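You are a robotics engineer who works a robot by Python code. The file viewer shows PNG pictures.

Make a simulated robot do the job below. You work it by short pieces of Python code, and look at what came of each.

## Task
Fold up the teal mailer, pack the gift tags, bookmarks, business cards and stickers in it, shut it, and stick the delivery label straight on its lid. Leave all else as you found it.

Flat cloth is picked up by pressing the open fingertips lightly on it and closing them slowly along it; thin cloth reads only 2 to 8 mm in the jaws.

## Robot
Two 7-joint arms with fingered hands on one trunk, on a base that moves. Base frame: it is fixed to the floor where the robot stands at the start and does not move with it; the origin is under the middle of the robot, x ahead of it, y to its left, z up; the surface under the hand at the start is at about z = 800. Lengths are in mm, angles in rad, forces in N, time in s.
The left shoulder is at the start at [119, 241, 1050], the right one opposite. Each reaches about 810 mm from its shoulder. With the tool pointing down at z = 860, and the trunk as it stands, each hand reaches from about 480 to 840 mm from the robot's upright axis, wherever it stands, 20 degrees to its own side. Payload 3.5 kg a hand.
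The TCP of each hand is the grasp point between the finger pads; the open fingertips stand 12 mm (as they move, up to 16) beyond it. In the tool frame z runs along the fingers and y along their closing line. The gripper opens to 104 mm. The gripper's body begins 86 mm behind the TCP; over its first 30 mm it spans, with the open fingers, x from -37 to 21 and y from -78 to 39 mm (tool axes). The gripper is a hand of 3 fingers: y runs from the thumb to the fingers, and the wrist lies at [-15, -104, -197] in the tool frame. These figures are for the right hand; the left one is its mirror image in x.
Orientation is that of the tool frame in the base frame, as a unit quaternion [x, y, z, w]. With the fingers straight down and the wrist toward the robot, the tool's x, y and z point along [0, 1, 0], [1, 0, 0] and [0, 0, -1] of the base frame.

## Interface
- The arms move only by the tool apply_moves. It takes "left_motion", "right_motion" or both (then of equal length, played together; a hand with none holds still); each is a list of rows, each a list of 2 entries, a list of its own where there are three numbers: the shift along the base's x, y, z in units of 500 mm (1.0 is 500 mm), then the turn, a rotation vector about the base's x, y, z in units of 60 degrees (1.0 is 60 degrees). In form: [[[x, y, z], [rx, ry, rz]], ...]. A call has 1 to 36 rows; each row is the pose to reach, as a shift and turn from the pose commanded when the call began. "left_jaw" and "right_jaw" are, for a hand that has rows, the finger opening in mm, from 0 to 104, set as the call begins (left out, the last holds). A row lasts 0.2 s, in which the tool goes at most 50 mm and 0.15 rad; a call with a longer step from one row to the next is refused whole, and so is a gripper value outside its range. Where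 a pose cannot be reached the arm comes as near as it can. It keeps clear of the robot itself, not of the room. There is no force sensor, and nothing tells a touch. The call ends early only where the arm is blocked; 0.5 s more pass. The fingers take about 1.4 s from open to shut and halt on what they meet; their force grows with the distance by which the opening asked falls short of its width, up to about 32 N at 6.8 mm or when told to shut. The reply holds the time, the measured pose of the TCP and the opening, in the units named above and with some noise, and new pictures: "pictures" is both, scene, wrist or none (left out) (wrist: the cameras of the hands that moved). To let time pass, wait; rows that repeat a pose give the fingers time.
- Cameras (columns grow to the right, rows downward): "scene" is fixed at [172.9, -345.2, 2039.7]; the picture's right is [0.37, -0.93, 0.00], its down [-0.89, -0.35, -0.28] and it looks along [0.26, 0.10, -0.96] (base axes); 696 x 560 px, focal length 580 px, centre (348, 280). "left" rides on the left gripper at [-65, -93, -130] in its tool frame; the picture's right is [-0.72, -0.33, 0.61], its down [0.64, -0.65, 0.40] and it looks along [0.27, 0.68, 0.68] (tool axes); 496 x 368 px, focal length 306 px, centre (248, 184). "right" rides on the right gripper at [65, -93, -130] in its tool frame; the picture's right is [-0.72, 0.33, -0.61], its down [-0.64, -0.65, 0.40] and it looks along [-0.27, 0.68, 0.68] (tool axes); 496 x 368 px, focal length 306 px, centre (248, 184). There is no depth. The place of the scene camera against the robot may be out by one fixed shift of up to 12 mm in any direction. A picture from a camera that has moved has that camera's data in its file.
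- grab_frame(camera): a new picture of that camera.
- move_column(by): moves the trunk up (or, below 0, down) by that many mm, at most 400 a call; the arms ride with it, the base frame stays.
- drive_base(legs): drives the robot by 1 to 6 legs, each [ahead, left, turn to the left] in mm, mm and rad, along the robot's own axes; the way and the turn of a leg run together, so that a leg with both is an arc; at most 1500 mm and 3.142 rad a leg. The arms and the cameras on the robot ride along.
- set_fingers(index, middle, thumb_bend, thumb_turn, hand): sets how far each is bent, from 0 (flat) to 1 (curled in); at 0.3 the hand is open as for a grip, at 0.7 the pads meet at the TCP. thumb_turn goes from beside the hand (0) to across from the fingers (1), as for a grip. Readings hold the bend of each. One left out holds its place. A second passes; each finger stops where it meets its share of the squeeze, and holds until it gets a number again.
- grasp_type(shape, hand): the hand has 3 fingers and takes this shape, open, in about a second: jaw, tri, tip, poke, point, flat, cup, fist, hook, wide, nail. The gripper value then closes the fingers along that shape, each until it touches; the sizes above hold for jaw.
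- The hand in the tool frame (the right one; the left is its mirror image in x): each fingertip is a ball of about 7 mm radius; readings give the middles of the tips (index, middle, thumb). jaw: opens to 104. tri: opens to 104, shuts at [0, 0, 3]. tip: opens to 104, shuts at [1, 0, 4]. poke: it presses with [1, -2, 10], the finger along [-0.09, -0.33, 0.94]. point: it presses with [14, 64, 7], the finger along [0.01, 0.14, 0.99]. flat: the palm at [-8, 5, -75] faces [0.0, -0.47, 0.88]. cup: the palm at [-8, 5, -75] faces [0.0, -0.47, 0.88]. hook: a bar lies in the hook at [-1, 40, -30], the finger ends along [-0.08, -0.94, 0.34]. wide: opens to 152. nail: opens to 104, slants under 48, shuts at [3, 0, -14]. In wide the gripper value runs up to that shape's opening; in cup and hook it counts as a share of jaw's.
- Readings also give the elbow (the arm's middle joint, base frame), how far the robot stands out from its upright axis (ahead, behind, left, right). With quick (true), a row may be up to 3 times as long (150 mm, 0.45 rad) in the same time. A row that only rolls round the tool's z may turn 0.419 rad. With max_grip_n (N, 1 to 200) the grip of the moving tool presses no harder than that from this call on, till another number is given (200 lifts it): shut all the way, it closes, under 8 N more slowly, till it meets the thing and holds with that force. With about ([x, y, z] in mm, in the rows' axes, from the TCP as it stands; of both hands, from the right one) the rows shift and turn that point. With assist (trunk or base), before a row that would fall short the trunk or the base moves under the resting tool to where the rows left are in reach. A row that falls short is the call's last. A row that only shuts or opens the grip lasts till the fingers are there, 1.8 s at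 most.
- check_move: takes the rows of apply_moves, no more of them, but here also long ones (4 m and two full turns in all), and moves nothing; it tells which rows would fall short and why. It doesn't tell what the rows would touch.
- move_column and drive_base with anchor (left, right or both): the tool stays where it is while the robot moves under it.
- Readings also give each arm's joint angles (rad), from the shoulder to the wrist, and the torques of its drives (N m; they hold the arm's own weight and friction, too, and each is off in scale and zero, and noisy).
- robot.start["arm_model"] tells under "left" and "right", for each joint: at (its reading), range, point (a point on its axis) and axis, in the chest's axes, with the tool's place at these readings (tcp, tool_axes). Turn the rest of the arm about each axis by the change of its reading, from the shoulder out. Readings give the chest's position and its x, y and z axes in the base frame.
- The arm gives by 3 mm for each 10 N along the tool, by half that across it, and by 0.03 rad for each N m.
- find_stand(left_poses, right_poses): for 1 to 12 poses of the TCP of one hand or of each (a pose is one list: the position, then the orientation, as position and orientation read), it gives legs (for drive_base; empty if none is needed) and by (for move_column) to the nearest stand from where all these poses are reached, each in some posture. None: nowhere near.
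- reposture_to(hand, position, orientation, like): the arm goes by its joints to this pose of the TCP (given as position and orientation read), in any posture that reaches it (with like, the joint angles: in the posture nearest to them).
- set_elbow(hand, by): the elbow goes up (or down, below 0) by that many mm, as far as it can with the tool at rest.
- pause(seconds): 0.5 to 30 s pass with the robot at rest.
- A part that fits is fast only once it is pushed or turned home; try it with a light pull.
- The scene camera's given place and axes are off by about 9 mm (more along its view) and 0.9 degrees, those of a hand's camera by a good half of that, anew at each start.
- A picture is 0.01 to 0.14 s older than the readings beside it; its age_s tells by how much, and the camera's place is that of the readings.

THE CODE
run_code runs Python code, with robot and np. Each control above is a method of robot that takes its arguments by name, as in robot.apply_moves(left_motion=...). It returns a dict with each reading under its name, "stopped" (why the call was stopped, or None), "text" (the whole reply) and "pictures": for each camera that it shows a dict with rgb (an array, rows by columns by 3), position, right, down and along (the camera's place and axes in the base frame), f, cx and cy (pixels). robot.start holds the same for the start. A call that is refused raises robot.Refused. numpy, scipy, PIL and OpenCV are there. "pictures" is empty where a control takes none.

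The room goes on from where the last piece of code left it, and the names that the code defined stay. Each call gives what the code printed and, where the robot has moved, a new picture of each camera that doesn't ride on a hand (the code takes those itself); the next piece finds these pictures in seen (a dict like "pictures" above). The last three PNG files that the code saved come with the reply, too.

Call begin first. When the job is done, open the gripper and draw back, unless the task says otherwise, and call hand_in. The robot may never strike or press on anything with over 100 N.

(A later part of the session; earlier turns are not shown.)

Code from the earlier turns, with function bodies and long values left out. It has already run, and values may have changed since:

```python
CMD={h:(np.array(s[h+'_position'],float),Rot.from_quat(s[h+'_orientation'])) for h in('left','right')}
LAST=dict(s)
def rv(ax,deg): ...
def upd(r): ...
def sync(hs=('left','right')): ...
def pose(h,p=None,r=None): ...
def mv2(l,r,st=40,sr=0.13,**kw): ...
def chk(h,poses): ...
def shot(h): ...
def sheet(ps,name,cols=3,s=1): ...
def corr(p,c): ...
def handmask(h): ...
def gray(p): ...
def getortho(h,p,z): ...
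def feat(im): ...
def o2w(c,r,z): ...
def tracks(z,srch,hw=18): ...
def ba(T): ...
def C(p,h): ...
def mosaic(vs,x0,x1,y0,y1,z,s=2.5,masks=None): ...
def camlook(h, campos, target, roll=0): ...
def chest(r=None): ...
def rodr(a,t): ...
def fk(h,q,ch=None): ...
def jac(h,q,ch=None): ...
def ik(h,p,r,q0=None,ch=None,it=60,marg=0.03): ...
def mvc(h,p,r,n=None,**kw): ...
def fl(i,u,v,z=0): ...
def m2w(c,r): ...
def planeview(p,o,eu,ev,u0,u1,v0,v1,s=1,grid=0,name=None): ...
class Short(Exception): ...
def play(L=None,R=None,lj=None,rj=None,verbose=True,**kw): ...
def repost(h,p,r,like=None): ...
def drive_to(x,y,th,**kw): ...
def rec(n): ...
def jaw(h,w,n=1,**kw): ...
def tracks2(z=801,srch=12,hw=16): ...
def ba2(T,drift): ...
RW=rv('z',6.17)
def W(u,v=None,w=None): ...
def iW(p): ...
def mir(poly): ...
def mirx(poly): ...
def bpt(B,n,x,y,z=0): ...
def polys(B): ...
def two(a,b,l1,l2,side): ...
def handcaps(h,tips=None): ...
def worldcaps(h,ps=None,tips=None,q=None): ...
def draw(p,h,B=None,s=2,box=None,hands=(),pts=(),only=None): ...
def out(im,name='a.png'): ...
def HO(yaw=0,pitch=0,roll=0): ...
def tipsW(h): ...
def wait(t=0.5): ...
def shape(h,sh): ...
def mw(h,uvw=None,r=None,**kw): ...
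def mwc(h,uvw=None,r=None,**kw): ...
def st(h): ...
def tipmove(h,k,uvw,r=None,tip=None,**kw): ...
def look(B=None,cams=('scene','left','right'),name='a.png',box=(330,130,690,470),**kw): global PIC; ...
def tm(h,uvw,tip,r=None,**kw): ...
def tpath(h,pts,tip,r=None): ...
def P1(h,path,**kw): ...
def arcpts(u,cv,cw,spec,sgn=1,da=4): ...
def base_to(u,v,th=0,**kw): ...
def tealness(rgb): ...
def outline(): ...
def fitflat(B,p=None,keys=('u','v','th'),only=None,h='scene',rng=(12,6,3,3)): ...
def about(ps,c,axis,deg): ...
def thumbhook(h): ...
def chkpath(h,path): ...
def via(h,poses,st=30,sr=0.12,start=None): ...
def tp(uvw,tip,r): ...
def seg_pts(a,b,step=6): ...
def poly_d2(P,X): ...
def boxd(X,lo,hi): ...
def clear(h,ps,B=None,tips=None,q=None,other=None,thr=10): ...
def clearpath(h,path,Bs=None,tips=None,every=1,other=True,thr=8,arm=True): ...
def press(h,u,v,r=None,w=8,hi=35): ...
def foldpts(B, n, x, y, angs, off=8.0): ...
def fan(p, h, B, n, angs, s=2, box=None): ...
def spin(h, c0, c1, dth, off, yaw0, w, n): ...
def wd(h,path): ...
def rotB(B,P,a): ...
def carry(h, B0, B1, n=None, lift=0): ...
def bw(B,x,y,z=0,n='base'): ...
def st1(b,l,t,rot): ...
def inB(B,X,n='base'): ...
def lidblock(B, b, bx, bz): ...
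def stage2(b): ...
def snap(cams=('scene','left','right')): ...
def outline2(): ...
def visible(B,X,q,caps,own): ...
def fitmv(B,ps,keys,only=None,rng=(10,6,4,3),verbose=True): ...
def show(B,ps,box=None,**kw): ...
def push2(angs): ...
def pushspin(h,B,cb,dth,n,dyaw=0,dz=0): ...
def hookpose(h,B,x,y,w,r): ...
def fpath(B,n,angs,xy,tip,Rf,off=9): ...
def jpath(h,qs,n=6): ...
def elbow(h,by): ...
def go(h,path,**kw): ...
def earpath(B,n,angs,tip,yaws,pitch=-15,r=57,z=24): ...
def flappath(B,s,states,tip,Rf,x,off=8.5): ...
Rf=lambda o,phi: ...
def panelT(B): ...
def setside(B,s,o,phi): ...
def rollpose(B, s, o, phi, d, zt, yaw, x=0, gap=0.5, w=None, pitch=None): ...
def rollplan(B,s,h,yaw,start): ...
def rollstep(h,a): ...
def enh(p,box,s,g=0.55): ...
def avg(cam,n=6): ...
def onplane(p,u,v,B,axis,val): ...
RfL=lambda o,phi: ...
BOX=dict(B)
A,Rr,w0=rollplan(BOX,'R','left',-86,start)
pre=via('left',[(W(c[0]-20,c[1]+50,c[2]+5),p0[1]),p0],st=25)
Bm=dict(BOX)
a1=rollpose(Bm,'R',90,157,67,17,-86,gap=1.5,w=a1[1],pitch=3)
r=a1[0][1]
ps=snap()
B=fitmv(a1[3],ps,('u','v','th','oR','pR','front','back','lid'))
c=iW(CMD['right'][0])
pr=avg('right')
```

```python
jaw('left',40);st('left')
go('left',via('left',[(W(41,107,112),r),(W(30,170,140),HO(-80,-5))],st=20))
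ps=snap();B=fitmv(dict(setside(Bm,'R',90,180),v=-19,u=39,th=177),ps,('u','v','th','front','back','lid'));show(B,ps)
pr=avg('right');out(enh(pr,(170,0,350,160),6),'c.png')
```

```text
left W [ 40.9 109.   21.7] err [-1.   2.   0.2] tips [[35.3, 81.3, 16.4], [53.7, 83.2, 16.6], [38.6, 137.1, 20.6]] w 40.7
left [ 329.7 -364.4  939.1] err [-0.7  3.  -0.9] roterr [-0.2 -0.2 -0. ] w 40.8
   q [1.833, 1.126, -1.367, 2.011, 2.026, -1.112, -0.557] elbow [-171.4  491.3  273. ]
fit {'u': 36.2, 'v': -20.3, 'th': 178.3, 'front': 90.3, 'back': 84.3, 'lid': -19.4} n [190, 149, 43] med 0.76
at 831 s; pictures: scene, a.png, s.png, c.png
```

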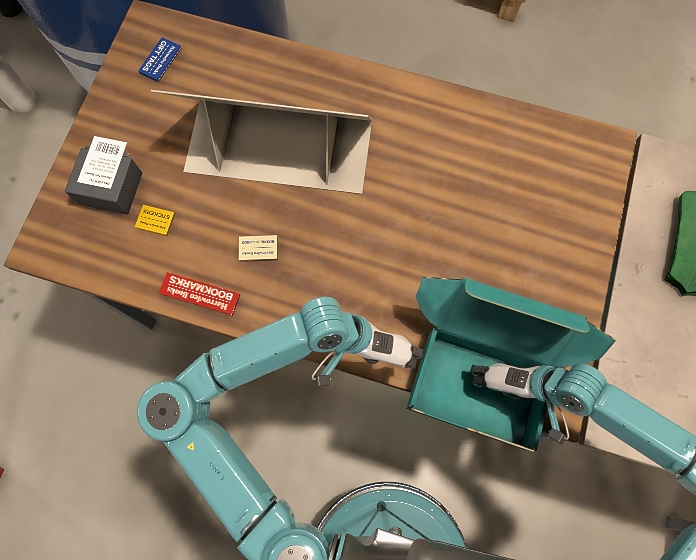

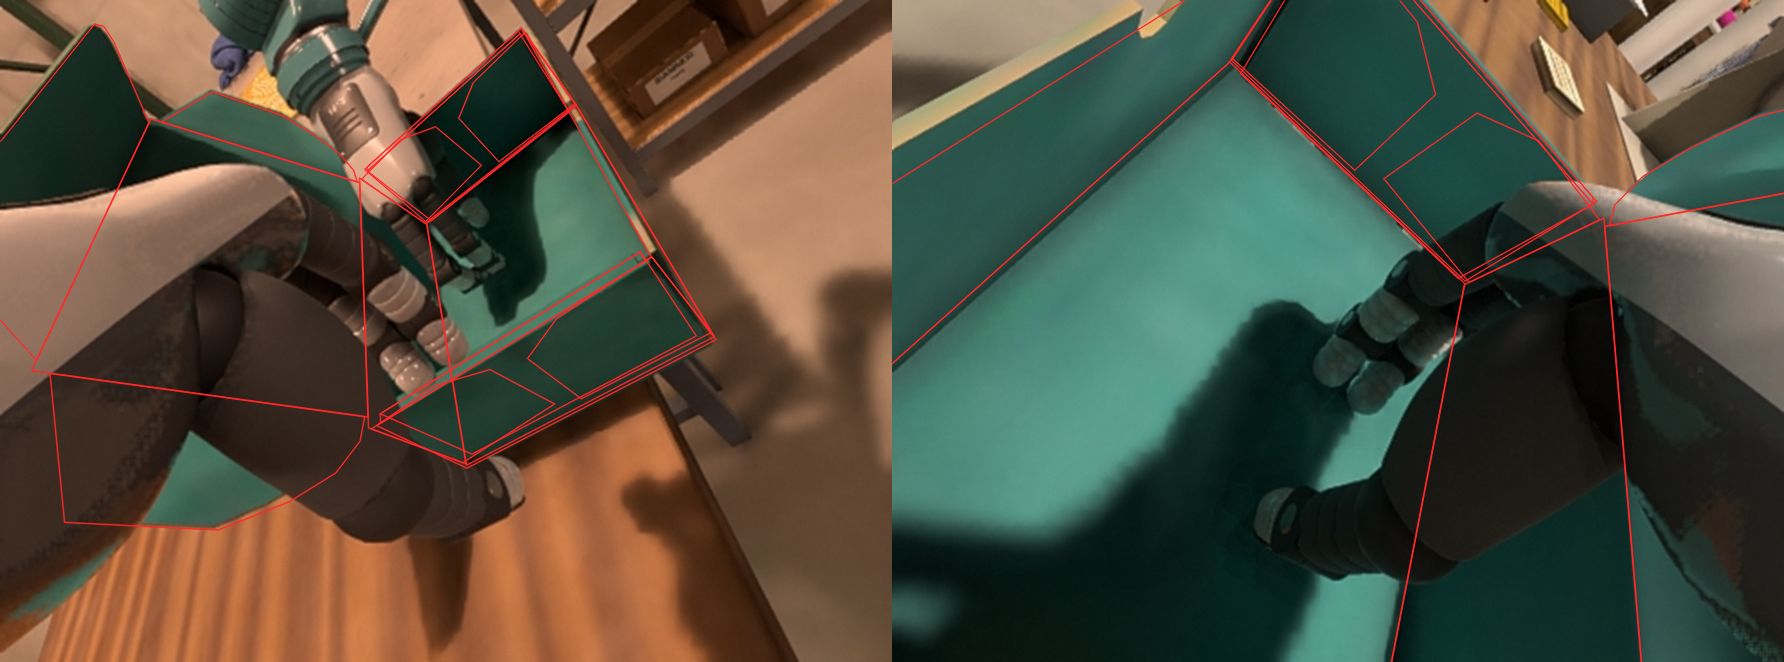

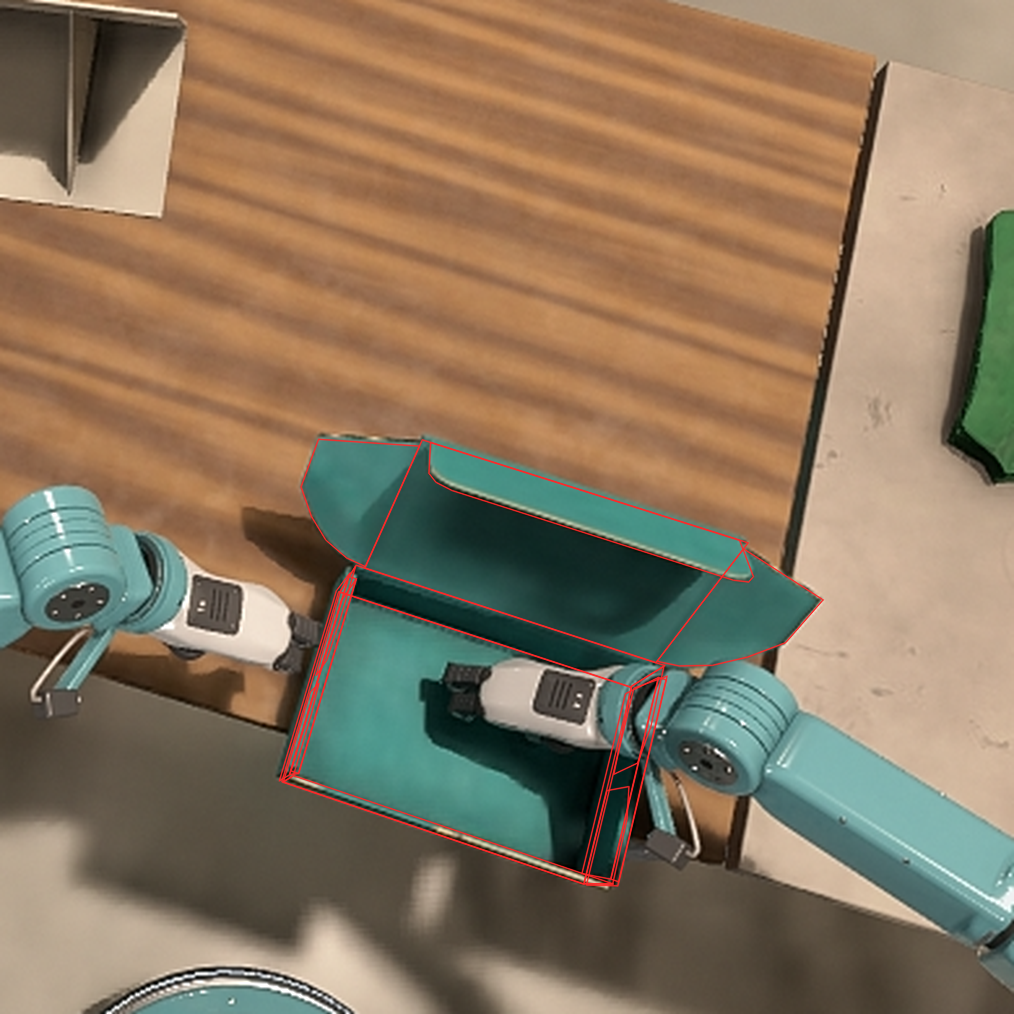

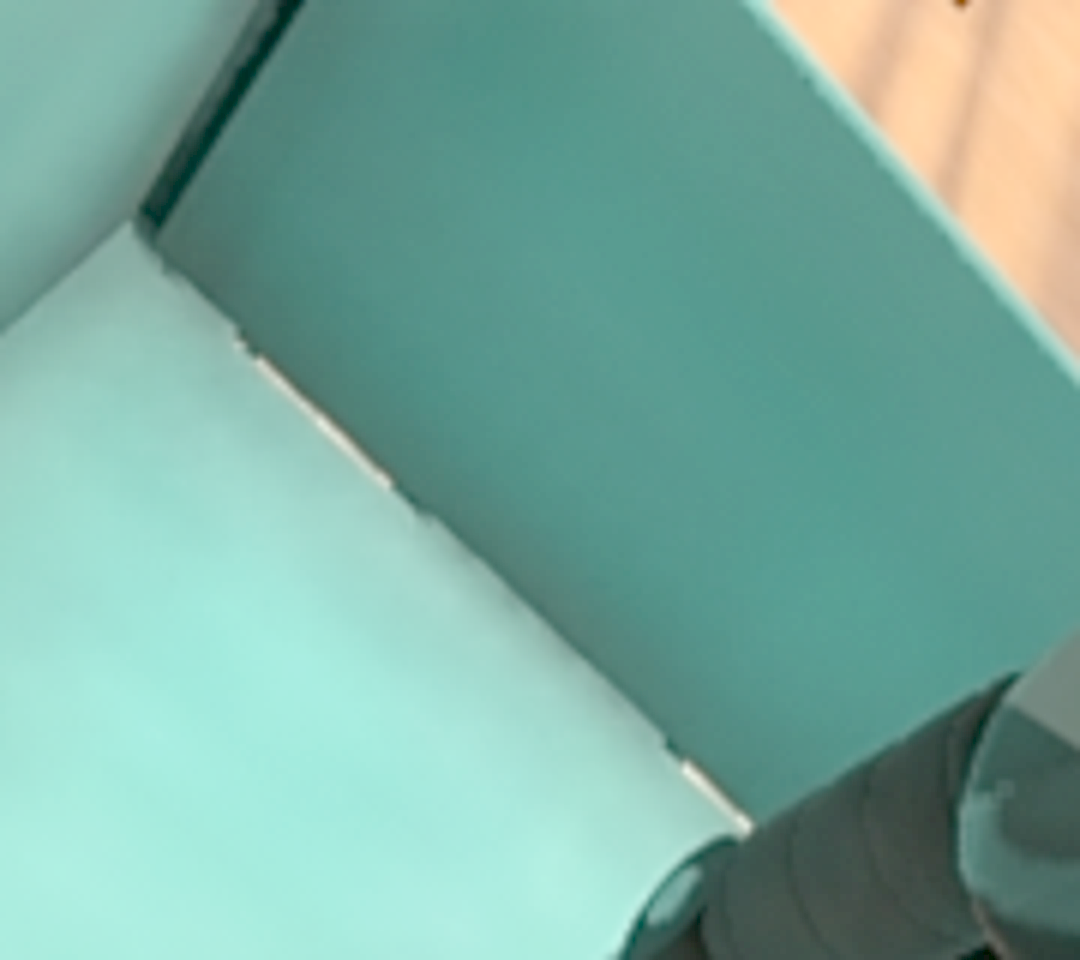

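```python
BOX=dict(B,front=87,eFL=90,eFR=90,eBL=90,eBR=90,u=37)
mw('right',[45,-20,30],verbose=False,st=10);jaw('right',80,max_grip_n=10);wait(0.5)
T=np.array(LAST['right_fingertips'])
for yaw in (92,94,96,98):
    r=HO(yaw,0,-16);print(yaw,RW.inv().apply(r.apply([0,0,-100])).round(1),RW.inv().apply(r.apply(T)).round(1).tolist())
```

```text
92 [-27.5  -1.   96.1] [[-6.1, 46.7, -5.0], [10.5, 47.3, -1.5], [2.9, -48.5, -2.8]]
94 [-27.5  -1.9  96.1] [[-7.7, 46.5, -5.0], [8.9, 47.6, -1.5], [4.6, -48.4, -2.8]]
96 [-27.4  -2.9  96.1] [[-9.4, 46.2, -5.0], [7.2, 47.9, -1.5], [6.3, -48.2, -2.8]]
98 [-27.3  -3.8  96.1] [[-11.0, 45.8, -5.0], [5.5, 48.1, -1.5], [8.0, -48.0, -2.8]]
at 834 s; pictures: scene
```

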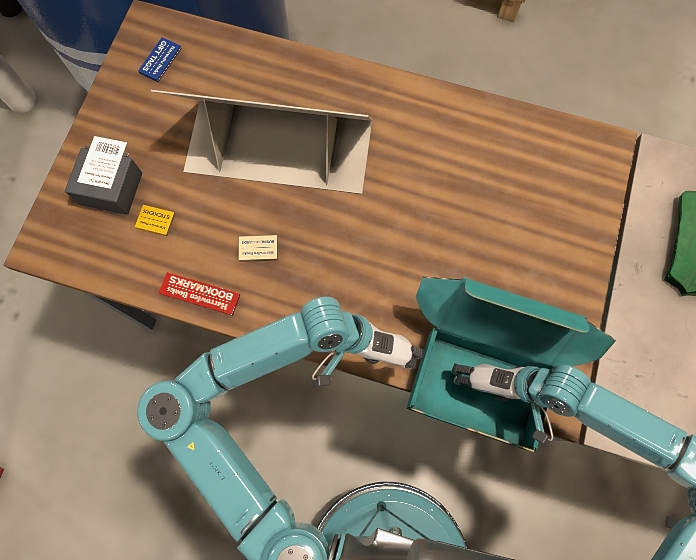

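```python
go('left',via('left',[(W(20,260,150),HO(-75,-10))]))
r=HO(96.5,0,-16)
off=79.75-7-6.8
p1=via('right',[(W(BOX['u']+off-8,-20,23),r)],st=12)
p2=via('right',[(W(122+off,-20,23),r)],st=8,start=p1[-1])
Bs=[dict(BOX,u=max(BOX['u'],iW(p[0])[0]-off),th=180) for p in p2]
clearpath('right',p1,BOX);clearpath('right',p2,Bs);print(wd('right',p1+p2))
assert chkpath('right',p1+p2)
go('right',p1+p2)
go('right',via('right',[(W(150,-20,28),r),(W(125,-20,38),HO(85,0))],st=12))
ps=snap();B=fitmv(dict(BOX,u=122,th=180),ps,('u','v','th','front','back','lid','tuck'));show(B,ps)
```

```text
left [ 311.4 -278.   952.3] err [0.7 1.  2.3] roterr [-0.2 -0.2 -0.1] w 40.8
   q [1.756, 1.395, -1.278, 1.962, 2.208, -1.164, -0.798] elbow [-247.3  526.6  268.5]
right clear: {}
right clear: {'thtip-back': (1.9, 1), 'f1tip-back': (2.0, 1)}
(403, 504)
right [ 506.1 -538.1  822. ] err [-1.7  1.2 -1. ] roterr [-0.4  0.1 -0.3] w 81.0
   q [1.789, 0.346, -1.667, 1.248, 1.929, -0.84, -1.028] elbow [ -33.6 -326.8  249.5]
right [ 445.5 -545.7  836.8] err [ 0.3  0.3 -1.2] roterr [ 0.1  0.1 -0. ] w 81.0
   q [1.881, 0.41, -1.742, 1.436, 2.0, -0.866, -0.623] elbow [ -39.3 -345.8  273.9]
fit {'u': 120.8, 'v': -23.7, 'th': 181.2, 'front': 86.6, 'back': 85.8, 'lid': -21.6, 'tuck': 66.3} n [175, 116, 63] med 0.73
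at 841 s; pictures: scene, a.png, s.png
```

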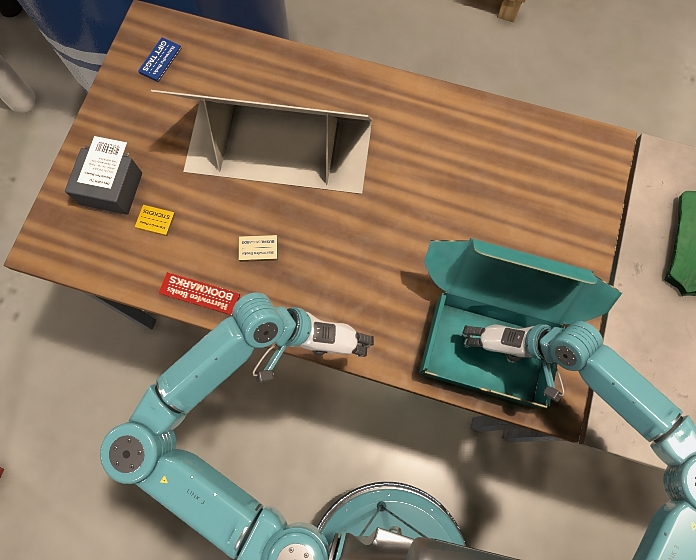

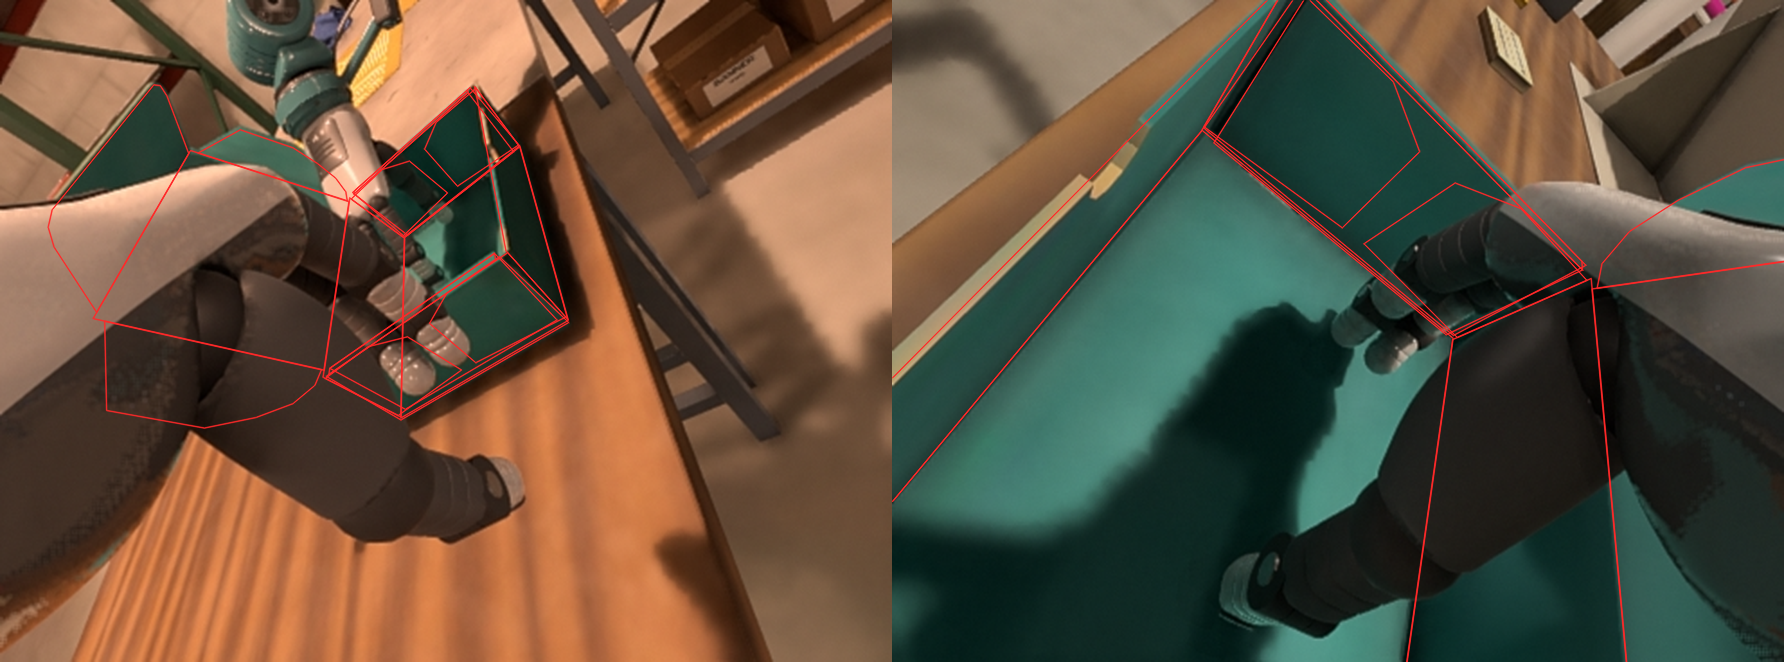

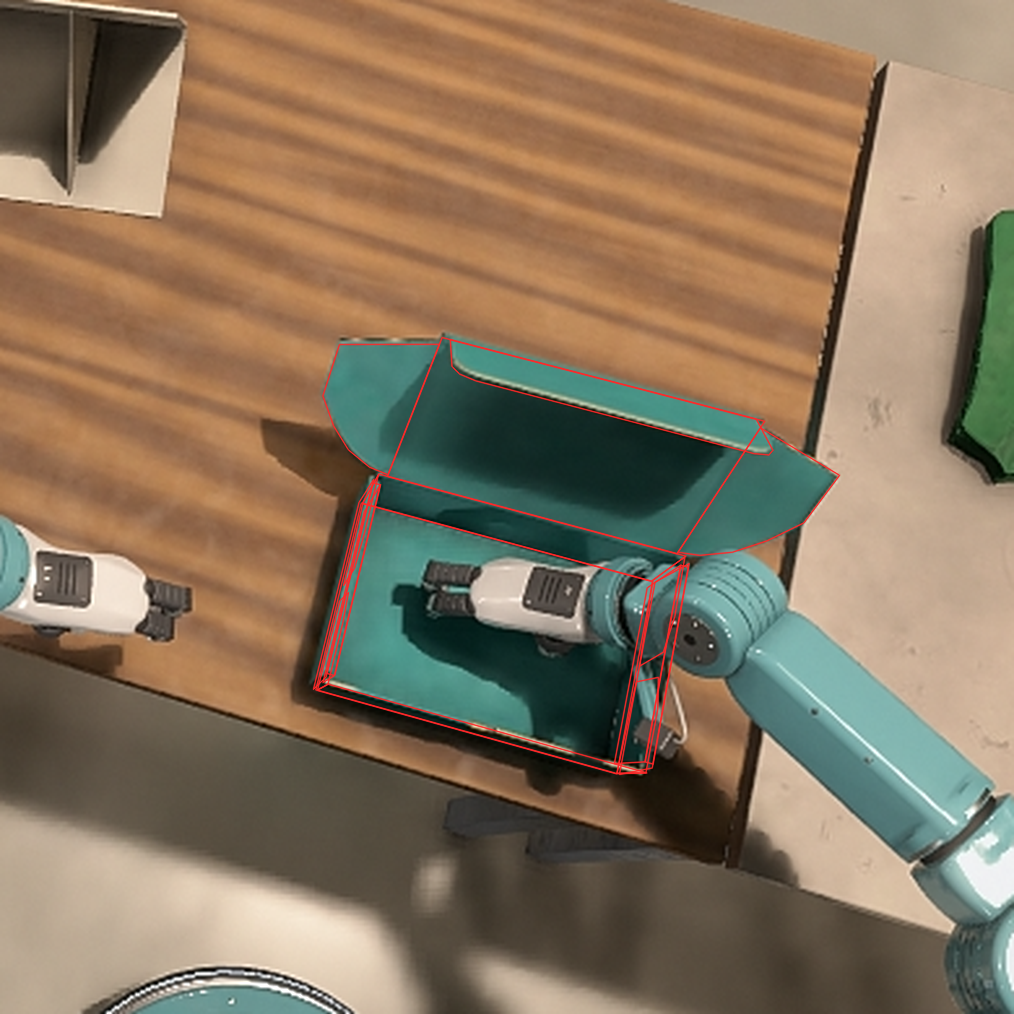

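```python
BOX=dict(B)
out(draw(avg('right'),'right',BOX,6,(160,40,330,200),only=['iR']),'b.png')
jaw('right',40)
base_to(-310,-22,anchor='both');sync()
shape('left','point')
press('right',112,-55,HO(85,0),w=5)
wait(0.5);PT=np.array(LAST['left_fingertips'][0]);print(PT)
def wingpath(B,n,angs,tip,yaws,lean=22,pitch=-15,s=60,t=52,Bf=None):
    sy=1 if n[1]=='L' else -1;o=[];Bs=[]
    for a in angs:
        B2=dict(B if Bf is None else Bf(a));B2[n]=a
        r_=RW*rv('y',lean+1e-9)*RW.inv()*HO(np.interp(a,[0,130],yaws),pitch)
        o.append((bpt(B2,n,-(158+s),sy*(116+t),-9)-r_.apply(tip),r_));Bs.append(B2)
    return o,Bs
Bf=lambda a:dict(BOX,back=np.interp(a,[0,30],[BOX['back'],90]))
angs=np.arange(-14,123,8)
for lean in (12,22):
    pW,BsW=wingpath(BOX,'wR',angs,PT,[-92,-78],lean,Bf=Bf)
    clearpath('left',pW,BsW);print(lean,wd('left',pW),iW(pW[0][0]+pW[0][1].apply(PT)))
```

```text
drive None [13.8, -590.0, 0.101] [485.0, 240.0, 605.0, 433.0]
base W [-308.7  -17.3    0. ] -0.3831262691786853
right W [113.7 -53.8  15. ] err [ 1.7  1.2 10. ] tips [[110.7, -26.8, 11.1], [127.2, -28.1, 12.0], [111.0, -83.0, 11.7]] w 42.0
[-14.2  62.7   0.8]
left clear: {'f0-wR': (-9.1, 0), 'f0tip-wR': (-7.6, 0)}
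12 (400, 531) [249.2 143.4 123.1]
left clear: {'f0-wR': (-3.6, 0), 'f0tip-wR': (-2.1, 0)}
22 (424, 553) [249.2 143.4 123.1]
at 851 s; pictures: scene, b.png
```

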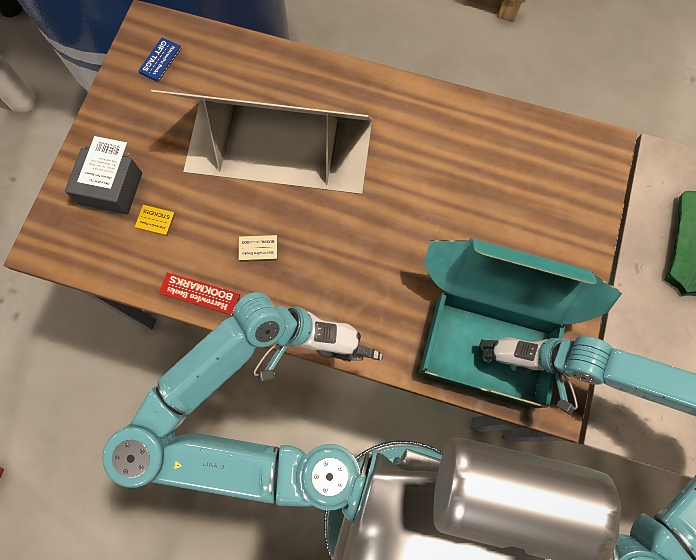

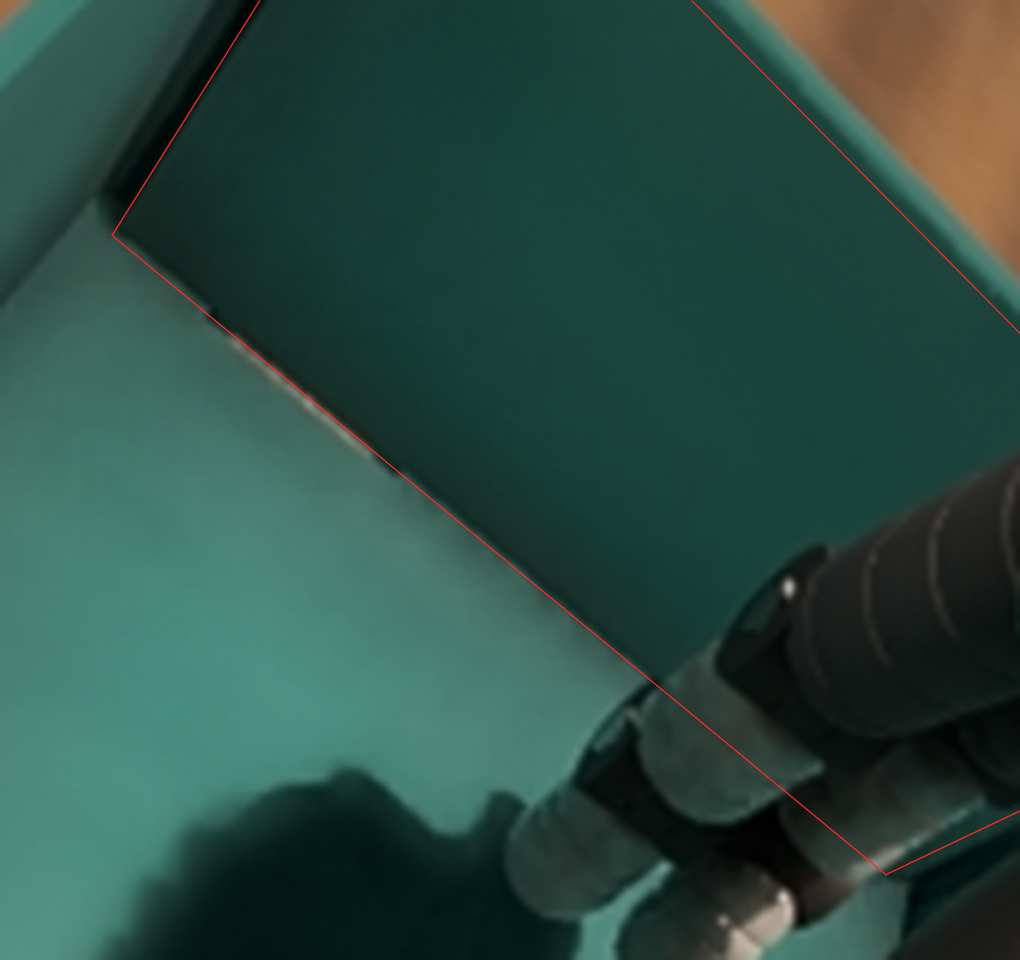

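```python
p0=pW[0];t0=iW(p0[0]+p0[1].apply(PT))
preW=via('left',[tp([t0[0]-80,t0[1]+80,t0[2]+15],PT,HO(-85,-15)),tp([t0[0],t0[1]+65,t0[2]],PT,p0[1]),tp([t0[0]+3,t0[1]+25,t0[2]],PT,p0[1]),p0])
clearpath('left',preW,BOX);print(wd('left',preW));assert chkpath('left',preW+pW)
go('left',preW);go('left',pW[1:10])
ps=snap();B=fitmv(dict(BsW[9],wR=45,lid=-14),ps,('u','v','th','back','lid','wR'),rng=(16,10,6,4,3));show(B,ps);st('left')
```

```text
left clear: {}
(298, 572)
left [ 553.8 -309.9  899.7] err [-0.1 -0.5 -2.9] roterr [0.1 0.1 0.1] w 0.0
   q [1.742, 0.654, -1.436, 0.846, 2.436, -1.677, -1.164] elbow [ 59.9 378.5 242.7]
left [ 484.6 -330.   931.6] err [0.1 0.  0.8] roterr [-0.1  0.2  0.2] w 96.0
   q [1.791, 0.99, -1.44, 1.499, 2.44, -1.391, -0.838] elbow [ -7.2 454.9 257.7]
fit {'u': 119.7, 'v': -21.3, 'th': 180.6, 'back': 90.3, 'lid': -6.9, 'wR': 46.1} n [180, 144, 60] med 1.02
left W [187.4 190.6 131.6] err [ 0.1 -0.   0.8] tips [[184.4, 133.1, 149.3], [215.0, 212.9, 177.6], [184.7, 166.9, 168.3]] w 96.0
at 857 s; pictures: scene, a.png, s.png
```

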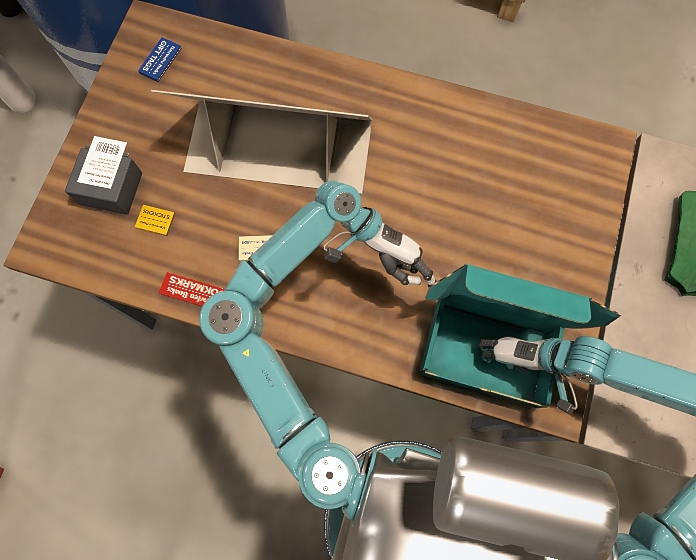

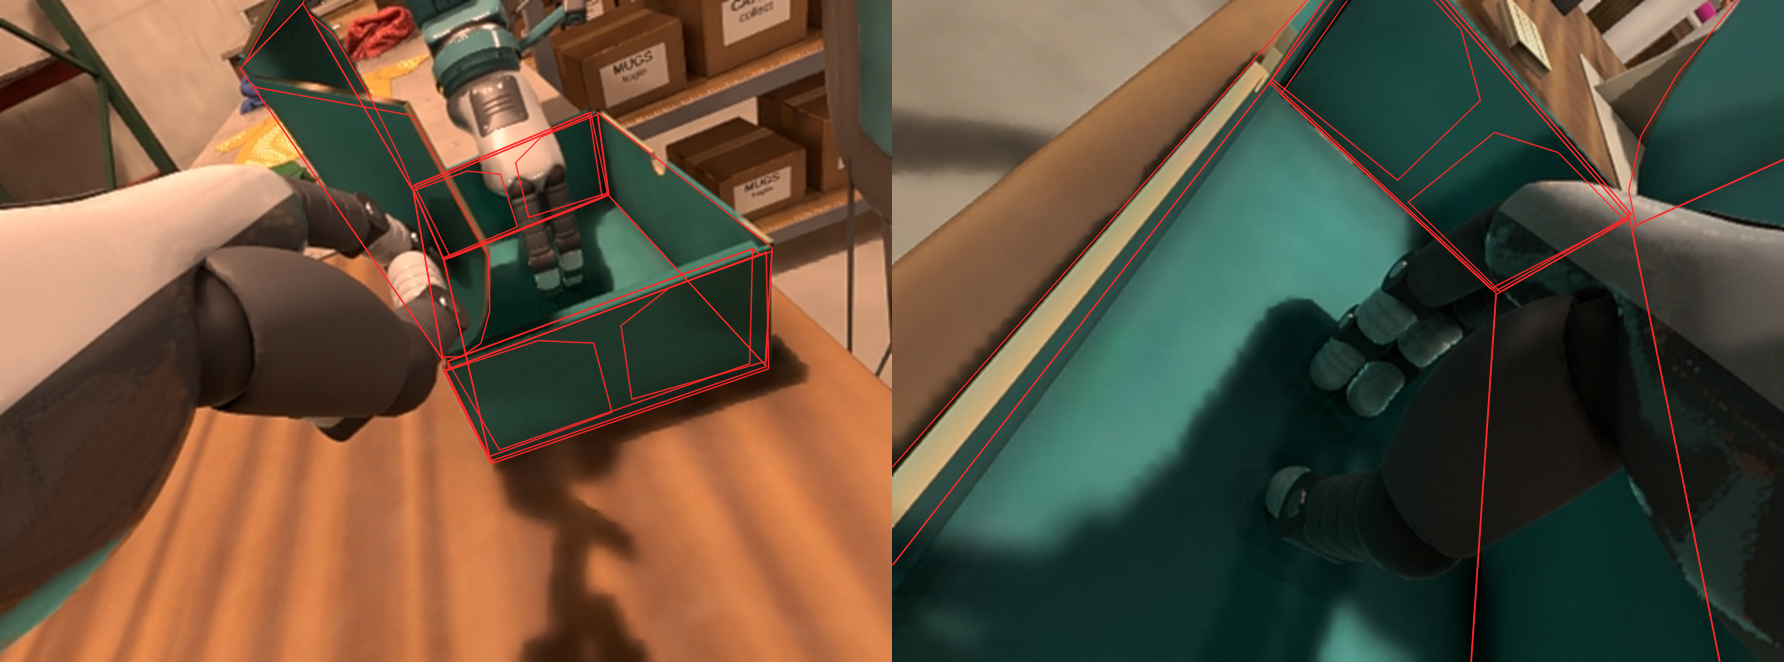

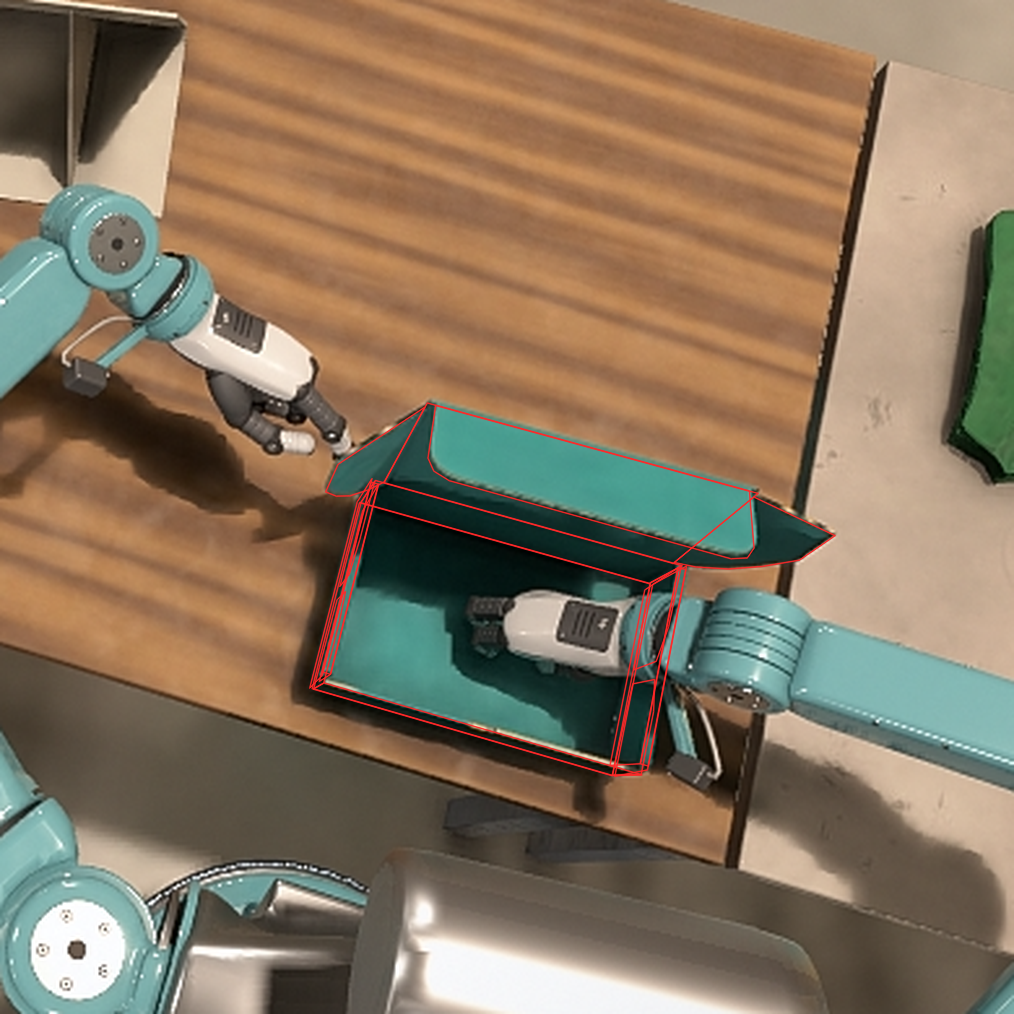

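```python
BOX=dict(BOX,u=120.2,v=-22.3,th=180.8,back=90.3)
pW2,BsW2=wingpath(dict(BOX,lid=-19),'wR',angs,PT,[-92,-78],18)
clearpath('left',pW2[10:],BsW2[10:])
go('left',pW2[10:14])
ps=snap();B=fitmv(dict(BsW2[13],lid=-15),ps,('u','v','th','back','lid','wR'),rng=(16,10,6,4,3))
go('left',pW2[14:])
ps=snap();B=fitmv(dict(BsW2[-1],lid=-24),ps,('u','v','th','back','lid','wR'),rng=(16,10,6,4,3))
sheet([draw(p,p['cam'],B,1.8) for p in ps[1:]],'b.png',2)
go('left',pW2[8:-1][::-1])
ps=snap();B=fitmv(dict(B,wR=85,lid=-21),ps,('u','v','th','back','lid','wR'),rng=(16,10,6,4,3));show(B,ps);st('left')
```

```text
left clear: {'f0tip-wR': (4.5, 7)}
left [ 467.9 -356.9  936.8] err [-2.  -0.1  1.3] roterr [-0.2  0.   0.2] w 0.0
   q [1.801, 1.056, -1.424, 1.717, 2.365, -1.225, -0.717] elbow [-22.6 465.7 262.8]
fit {'u': 119.7, 'v': -21.2, 'th': 180.7, 'back': 90.5, 'lid': -11.0, 'wR': 95.6} n [181, 144, 61] med 1.08
left [ 471.6 -385.6  936.5] err [-1.2 -0.3  0.9] roterr [ 0.1  0.2 -0. ] w 95.9
   q [1.815, 1.016, -1.435, 1.778, 2.293, -1.134, -0.583] elbow [-13.6 459.7 264.2]
fit {'u': 119.5, 'v': -21.1, 'th': 180.8, 'back': 91.1, 'lid': -19.0, 'wR': 126.5} n [164, 168, 57] med 0.87
left [ 488.6 -323.8  928.4] err [ 1.1 -0.   0.1] roterr [ 0.2  0.2 -0.2] w 95.9
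   q [1.747, 0.993, -1.393, 1.489, 2.402, -1.393, -0.901] elbow [ -6.9 455.3 253. ]
fit {'u': 119.7, 'v': -21.4, 'th': 180.8, 'back': 90.1, 'lid': -21.5, 'wR': 84.3} n [192, 145, 60] med 1.04
left W [192.  196.3 128.4] err [ 1.1 -0.2  0.1] tips [[186.3, 134.7, 147.1], [216.8, 218.1, 176.3], [186.3, 172.7, 164.8]] w 95.9
at 863 s; pictures: scene, b.png, a.png, s.png
```

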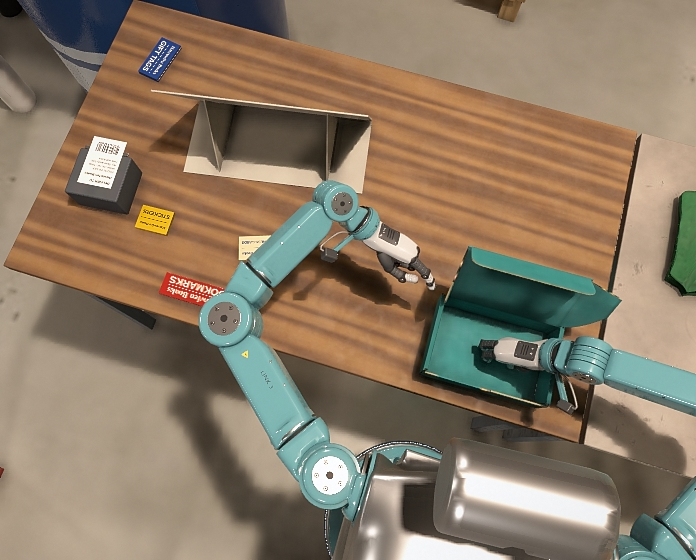

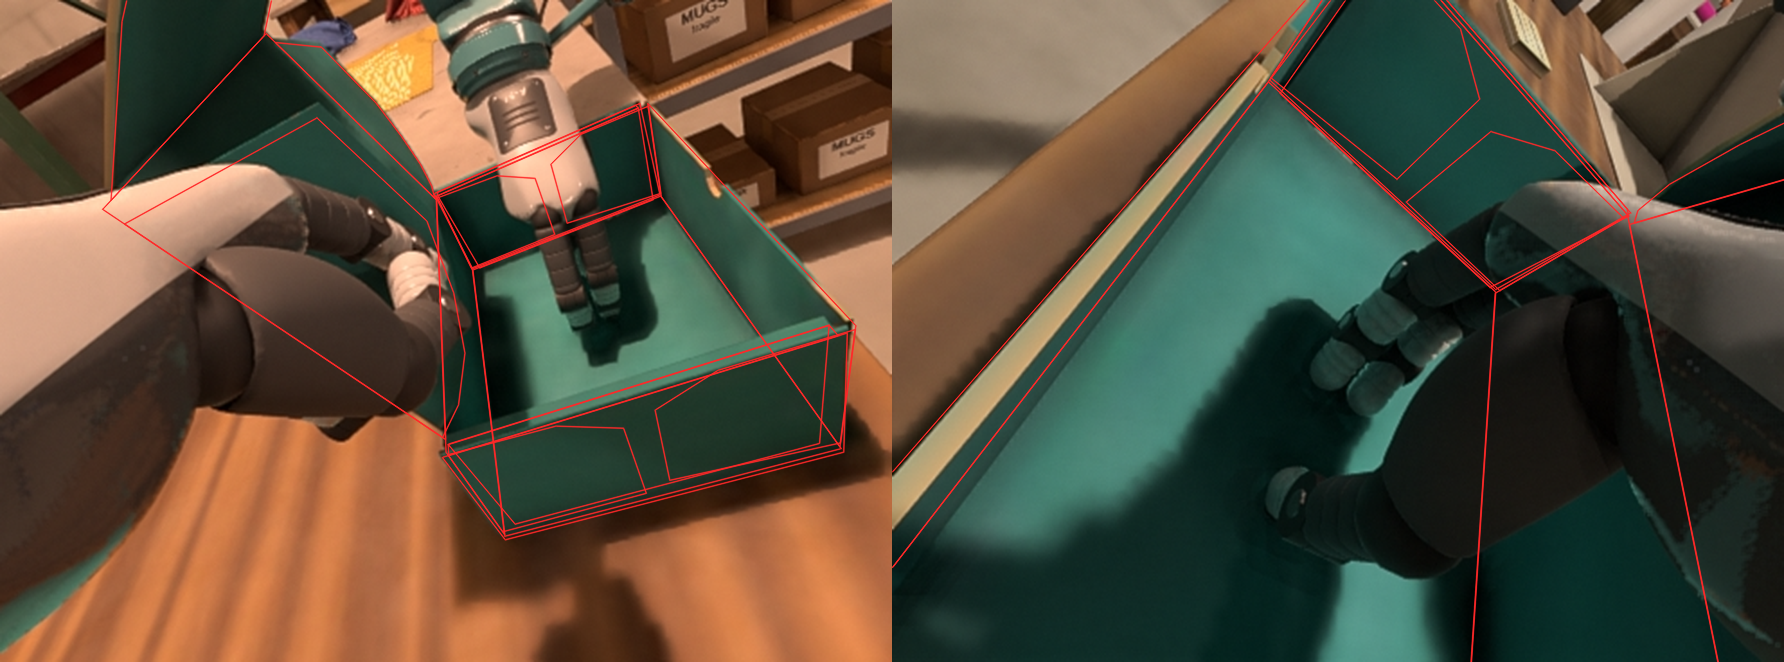

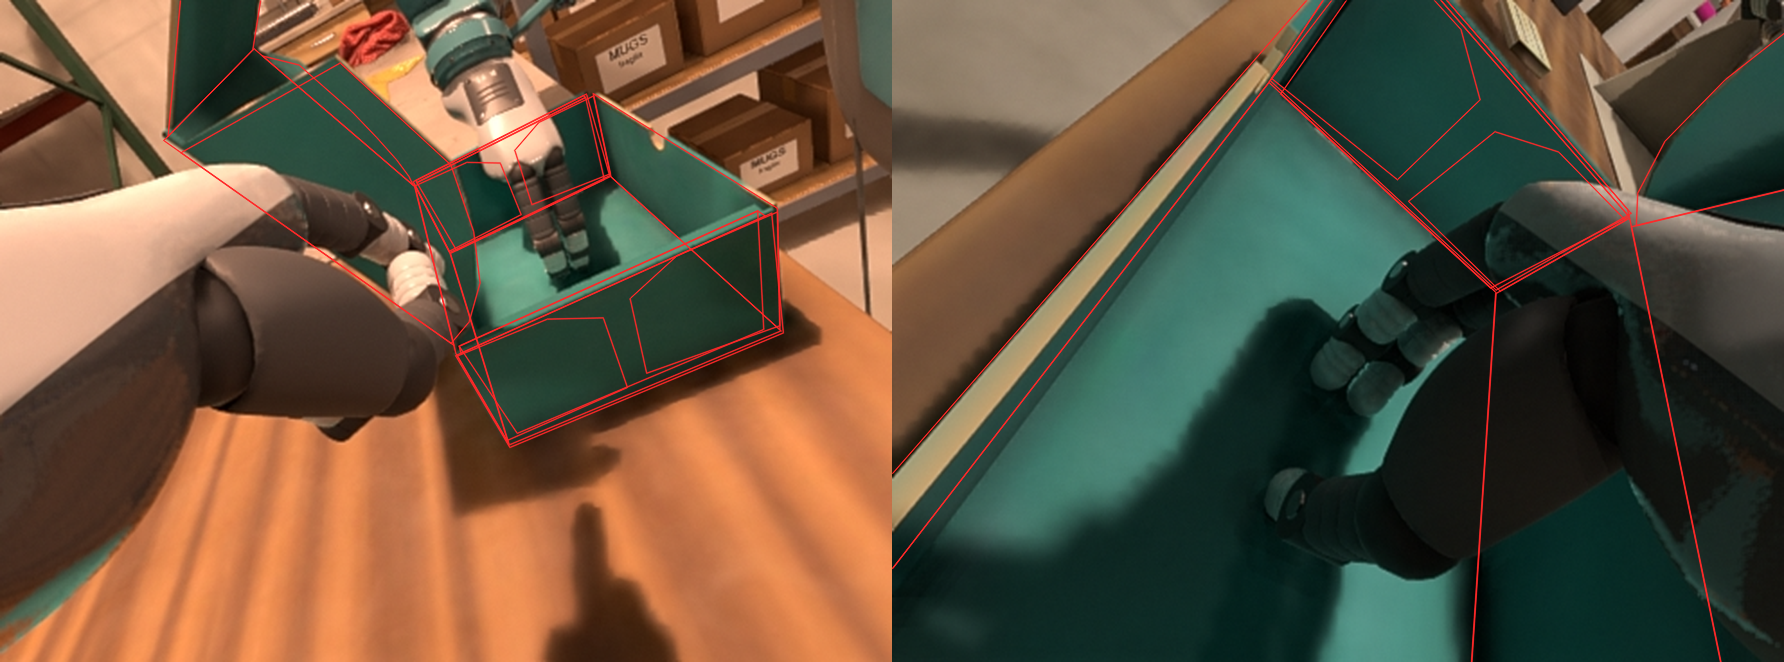

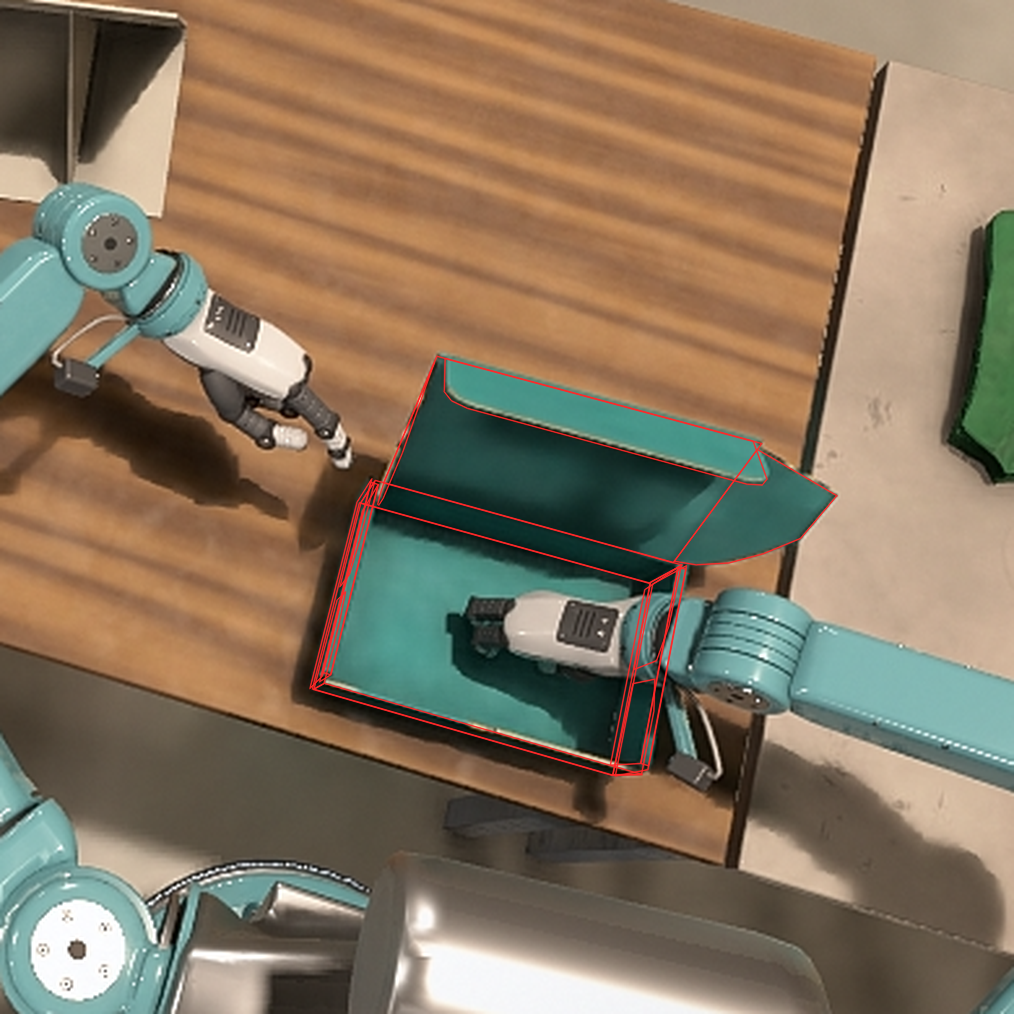

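```python
BOX=dict(B,wR=86,u=120,v=-22)
pl=via('left',[(W(150,230,140),HO(-80,-12)),(W(80,210,140),HO(-62,-5))])
clearpath('left',pl,BOX);go('left',pl)
pr=via('right',[(W(105,-55,40),HO(85,0)),(W(95,-70,125),HO(80,0)),(W(100,-260,140),HO(80,-10))],st=25)
clearpath('right',pr[1:],BOX);go('right',pr)
shape('left','jaw');jaw('left',40);shape('right','point')
pl=via('left',[(W(105,15,125),HO(-60,0)),(W(108,5,38),HO(-60,0))],st=25)
clearpath('left',pl,BOX);print(wd('left',pl),chkpath('left',pl))
print(clear('left',(W(108,5,15),HO(-60,0)),dict(BOX,lid=-3),q=ik('left',W(108,5,15),HO(-60,0))[0],thr=25))
```

```text
left clear: {}
left [ 374.9 -321.9  940.8] err [-0.9  0.3  0.8] roterr [-0.1 -0.3  0.2] w 95.9
   q [1.808, 1.539, -1.281, 2.407, 1.916, -1.023, -0.22] elbow [-157.2  518.   274.1]
right clear: {}
right [ 448.5 -786.9  941.9] err [2.3 0.4 1.9] roterr [ 0.1 -0.1 -0.1] w 38.6
   q [2.087, 1.442, -1.667, 2.154, 2.243, -1.059, -0.803] elbow [-134.6 -557.4  277.8]
left clear: {}
(253, 293) True
{('f0tip', 'table'): 4.0, ('f0tip', 'base'): 1.7, ('f1tip', 'table'): 3.9, ('f1tip', 'base'): 1.6, ('thtip', 'table'): 4.3, ('thtip', 'base'): 2.1, ('wrist', 'wR'): 21.2, ('wr2', 'wR'): 13.3, ('fore', 'wR'): 16.6}
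at 873 s; pictures: scene
```

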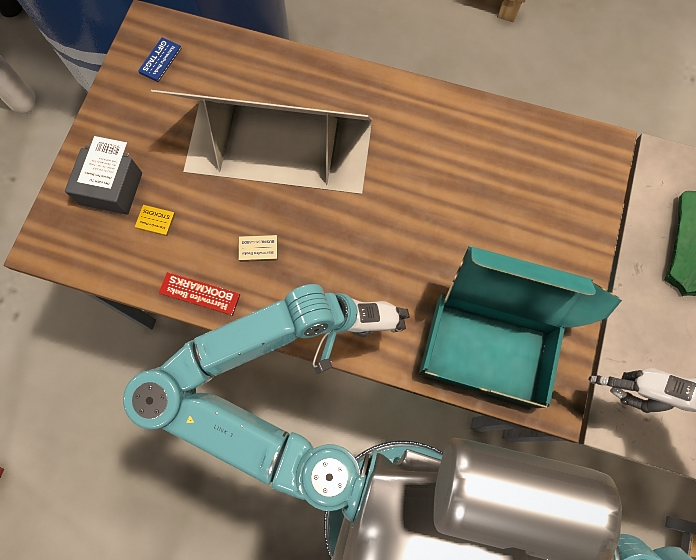

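```python
go('left',pl);press('left',106,5,HO(-60,0),w=5)
PTR=np.array(LAST['right_fingertips'][0]);print(PTR)
ps=snap();B=fitmv(BOX,ps,('u','v','th','front','back','lid','wR','wL'));show(B,ps)
BOX=dict(B)
pW,BsW=wingpath(dict(BOX,lid=BOX['lid']+1),'wL',angs,PTR,[92,78],19)
p0=pW[0];t0=iW(p0[0]+p0[1].apply(PTR));print(t0)
preW=via('right',[tp([t0[0]-80,t0[1]-80,t0[2]+15],PTR,HO(85,-15)),tp([t0[0],t0[1]-65,t0[2]],PTR,p0[1]),tp([t0[0]+3,t0[1]-25,t0[2]],PTR,p0[1]),p0])
clearpath('right',preW,BOX);clearpath('right',pW,BsW);print(wd('right',preW+pW),chkpath('right',preW+pW))
out(draw(avg('left'),'left',BOX,6,(100,0,270,160),only=['iL']),'b.png')
```

```text
left [ 426.2 -522.   837.2] err [ 0.6  1.  -0.8] roterr [ 0.1  0.1 -0.1] w 39.3
   q [1.681, 0.672, -1.539, 2.29, 1.061, -1.068, 0.663] elbow [ 58.1 383.4 231.2]
left W [106.5   2.6  15. ] err [ 0.5 -2.4 10. ] tips [[114.5, -23.0, 11.3], [128.6, -15.9, 11.4], [92.4, 27.8, 12.3]] w 41.1
[13.9 62.5  0. ]
fit {'u': 119.9, 'v': -19.6, 'th': 180.5, 'front': 86.0, 'back': 88.7, 'lid': -19.6, 'wR': 85.7, 'wL': 2.3} n [195, 54, 181] med 0.78
[ 244.6 -182.7  127.7]
right clear: {}
right clear: {'f0-wL': (-2.2, 0), 'f0tip-wL': (-0.6, 0)}
(351, 563) True
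at 879 s; pictures: scene, a.png, s.png, b.png
```

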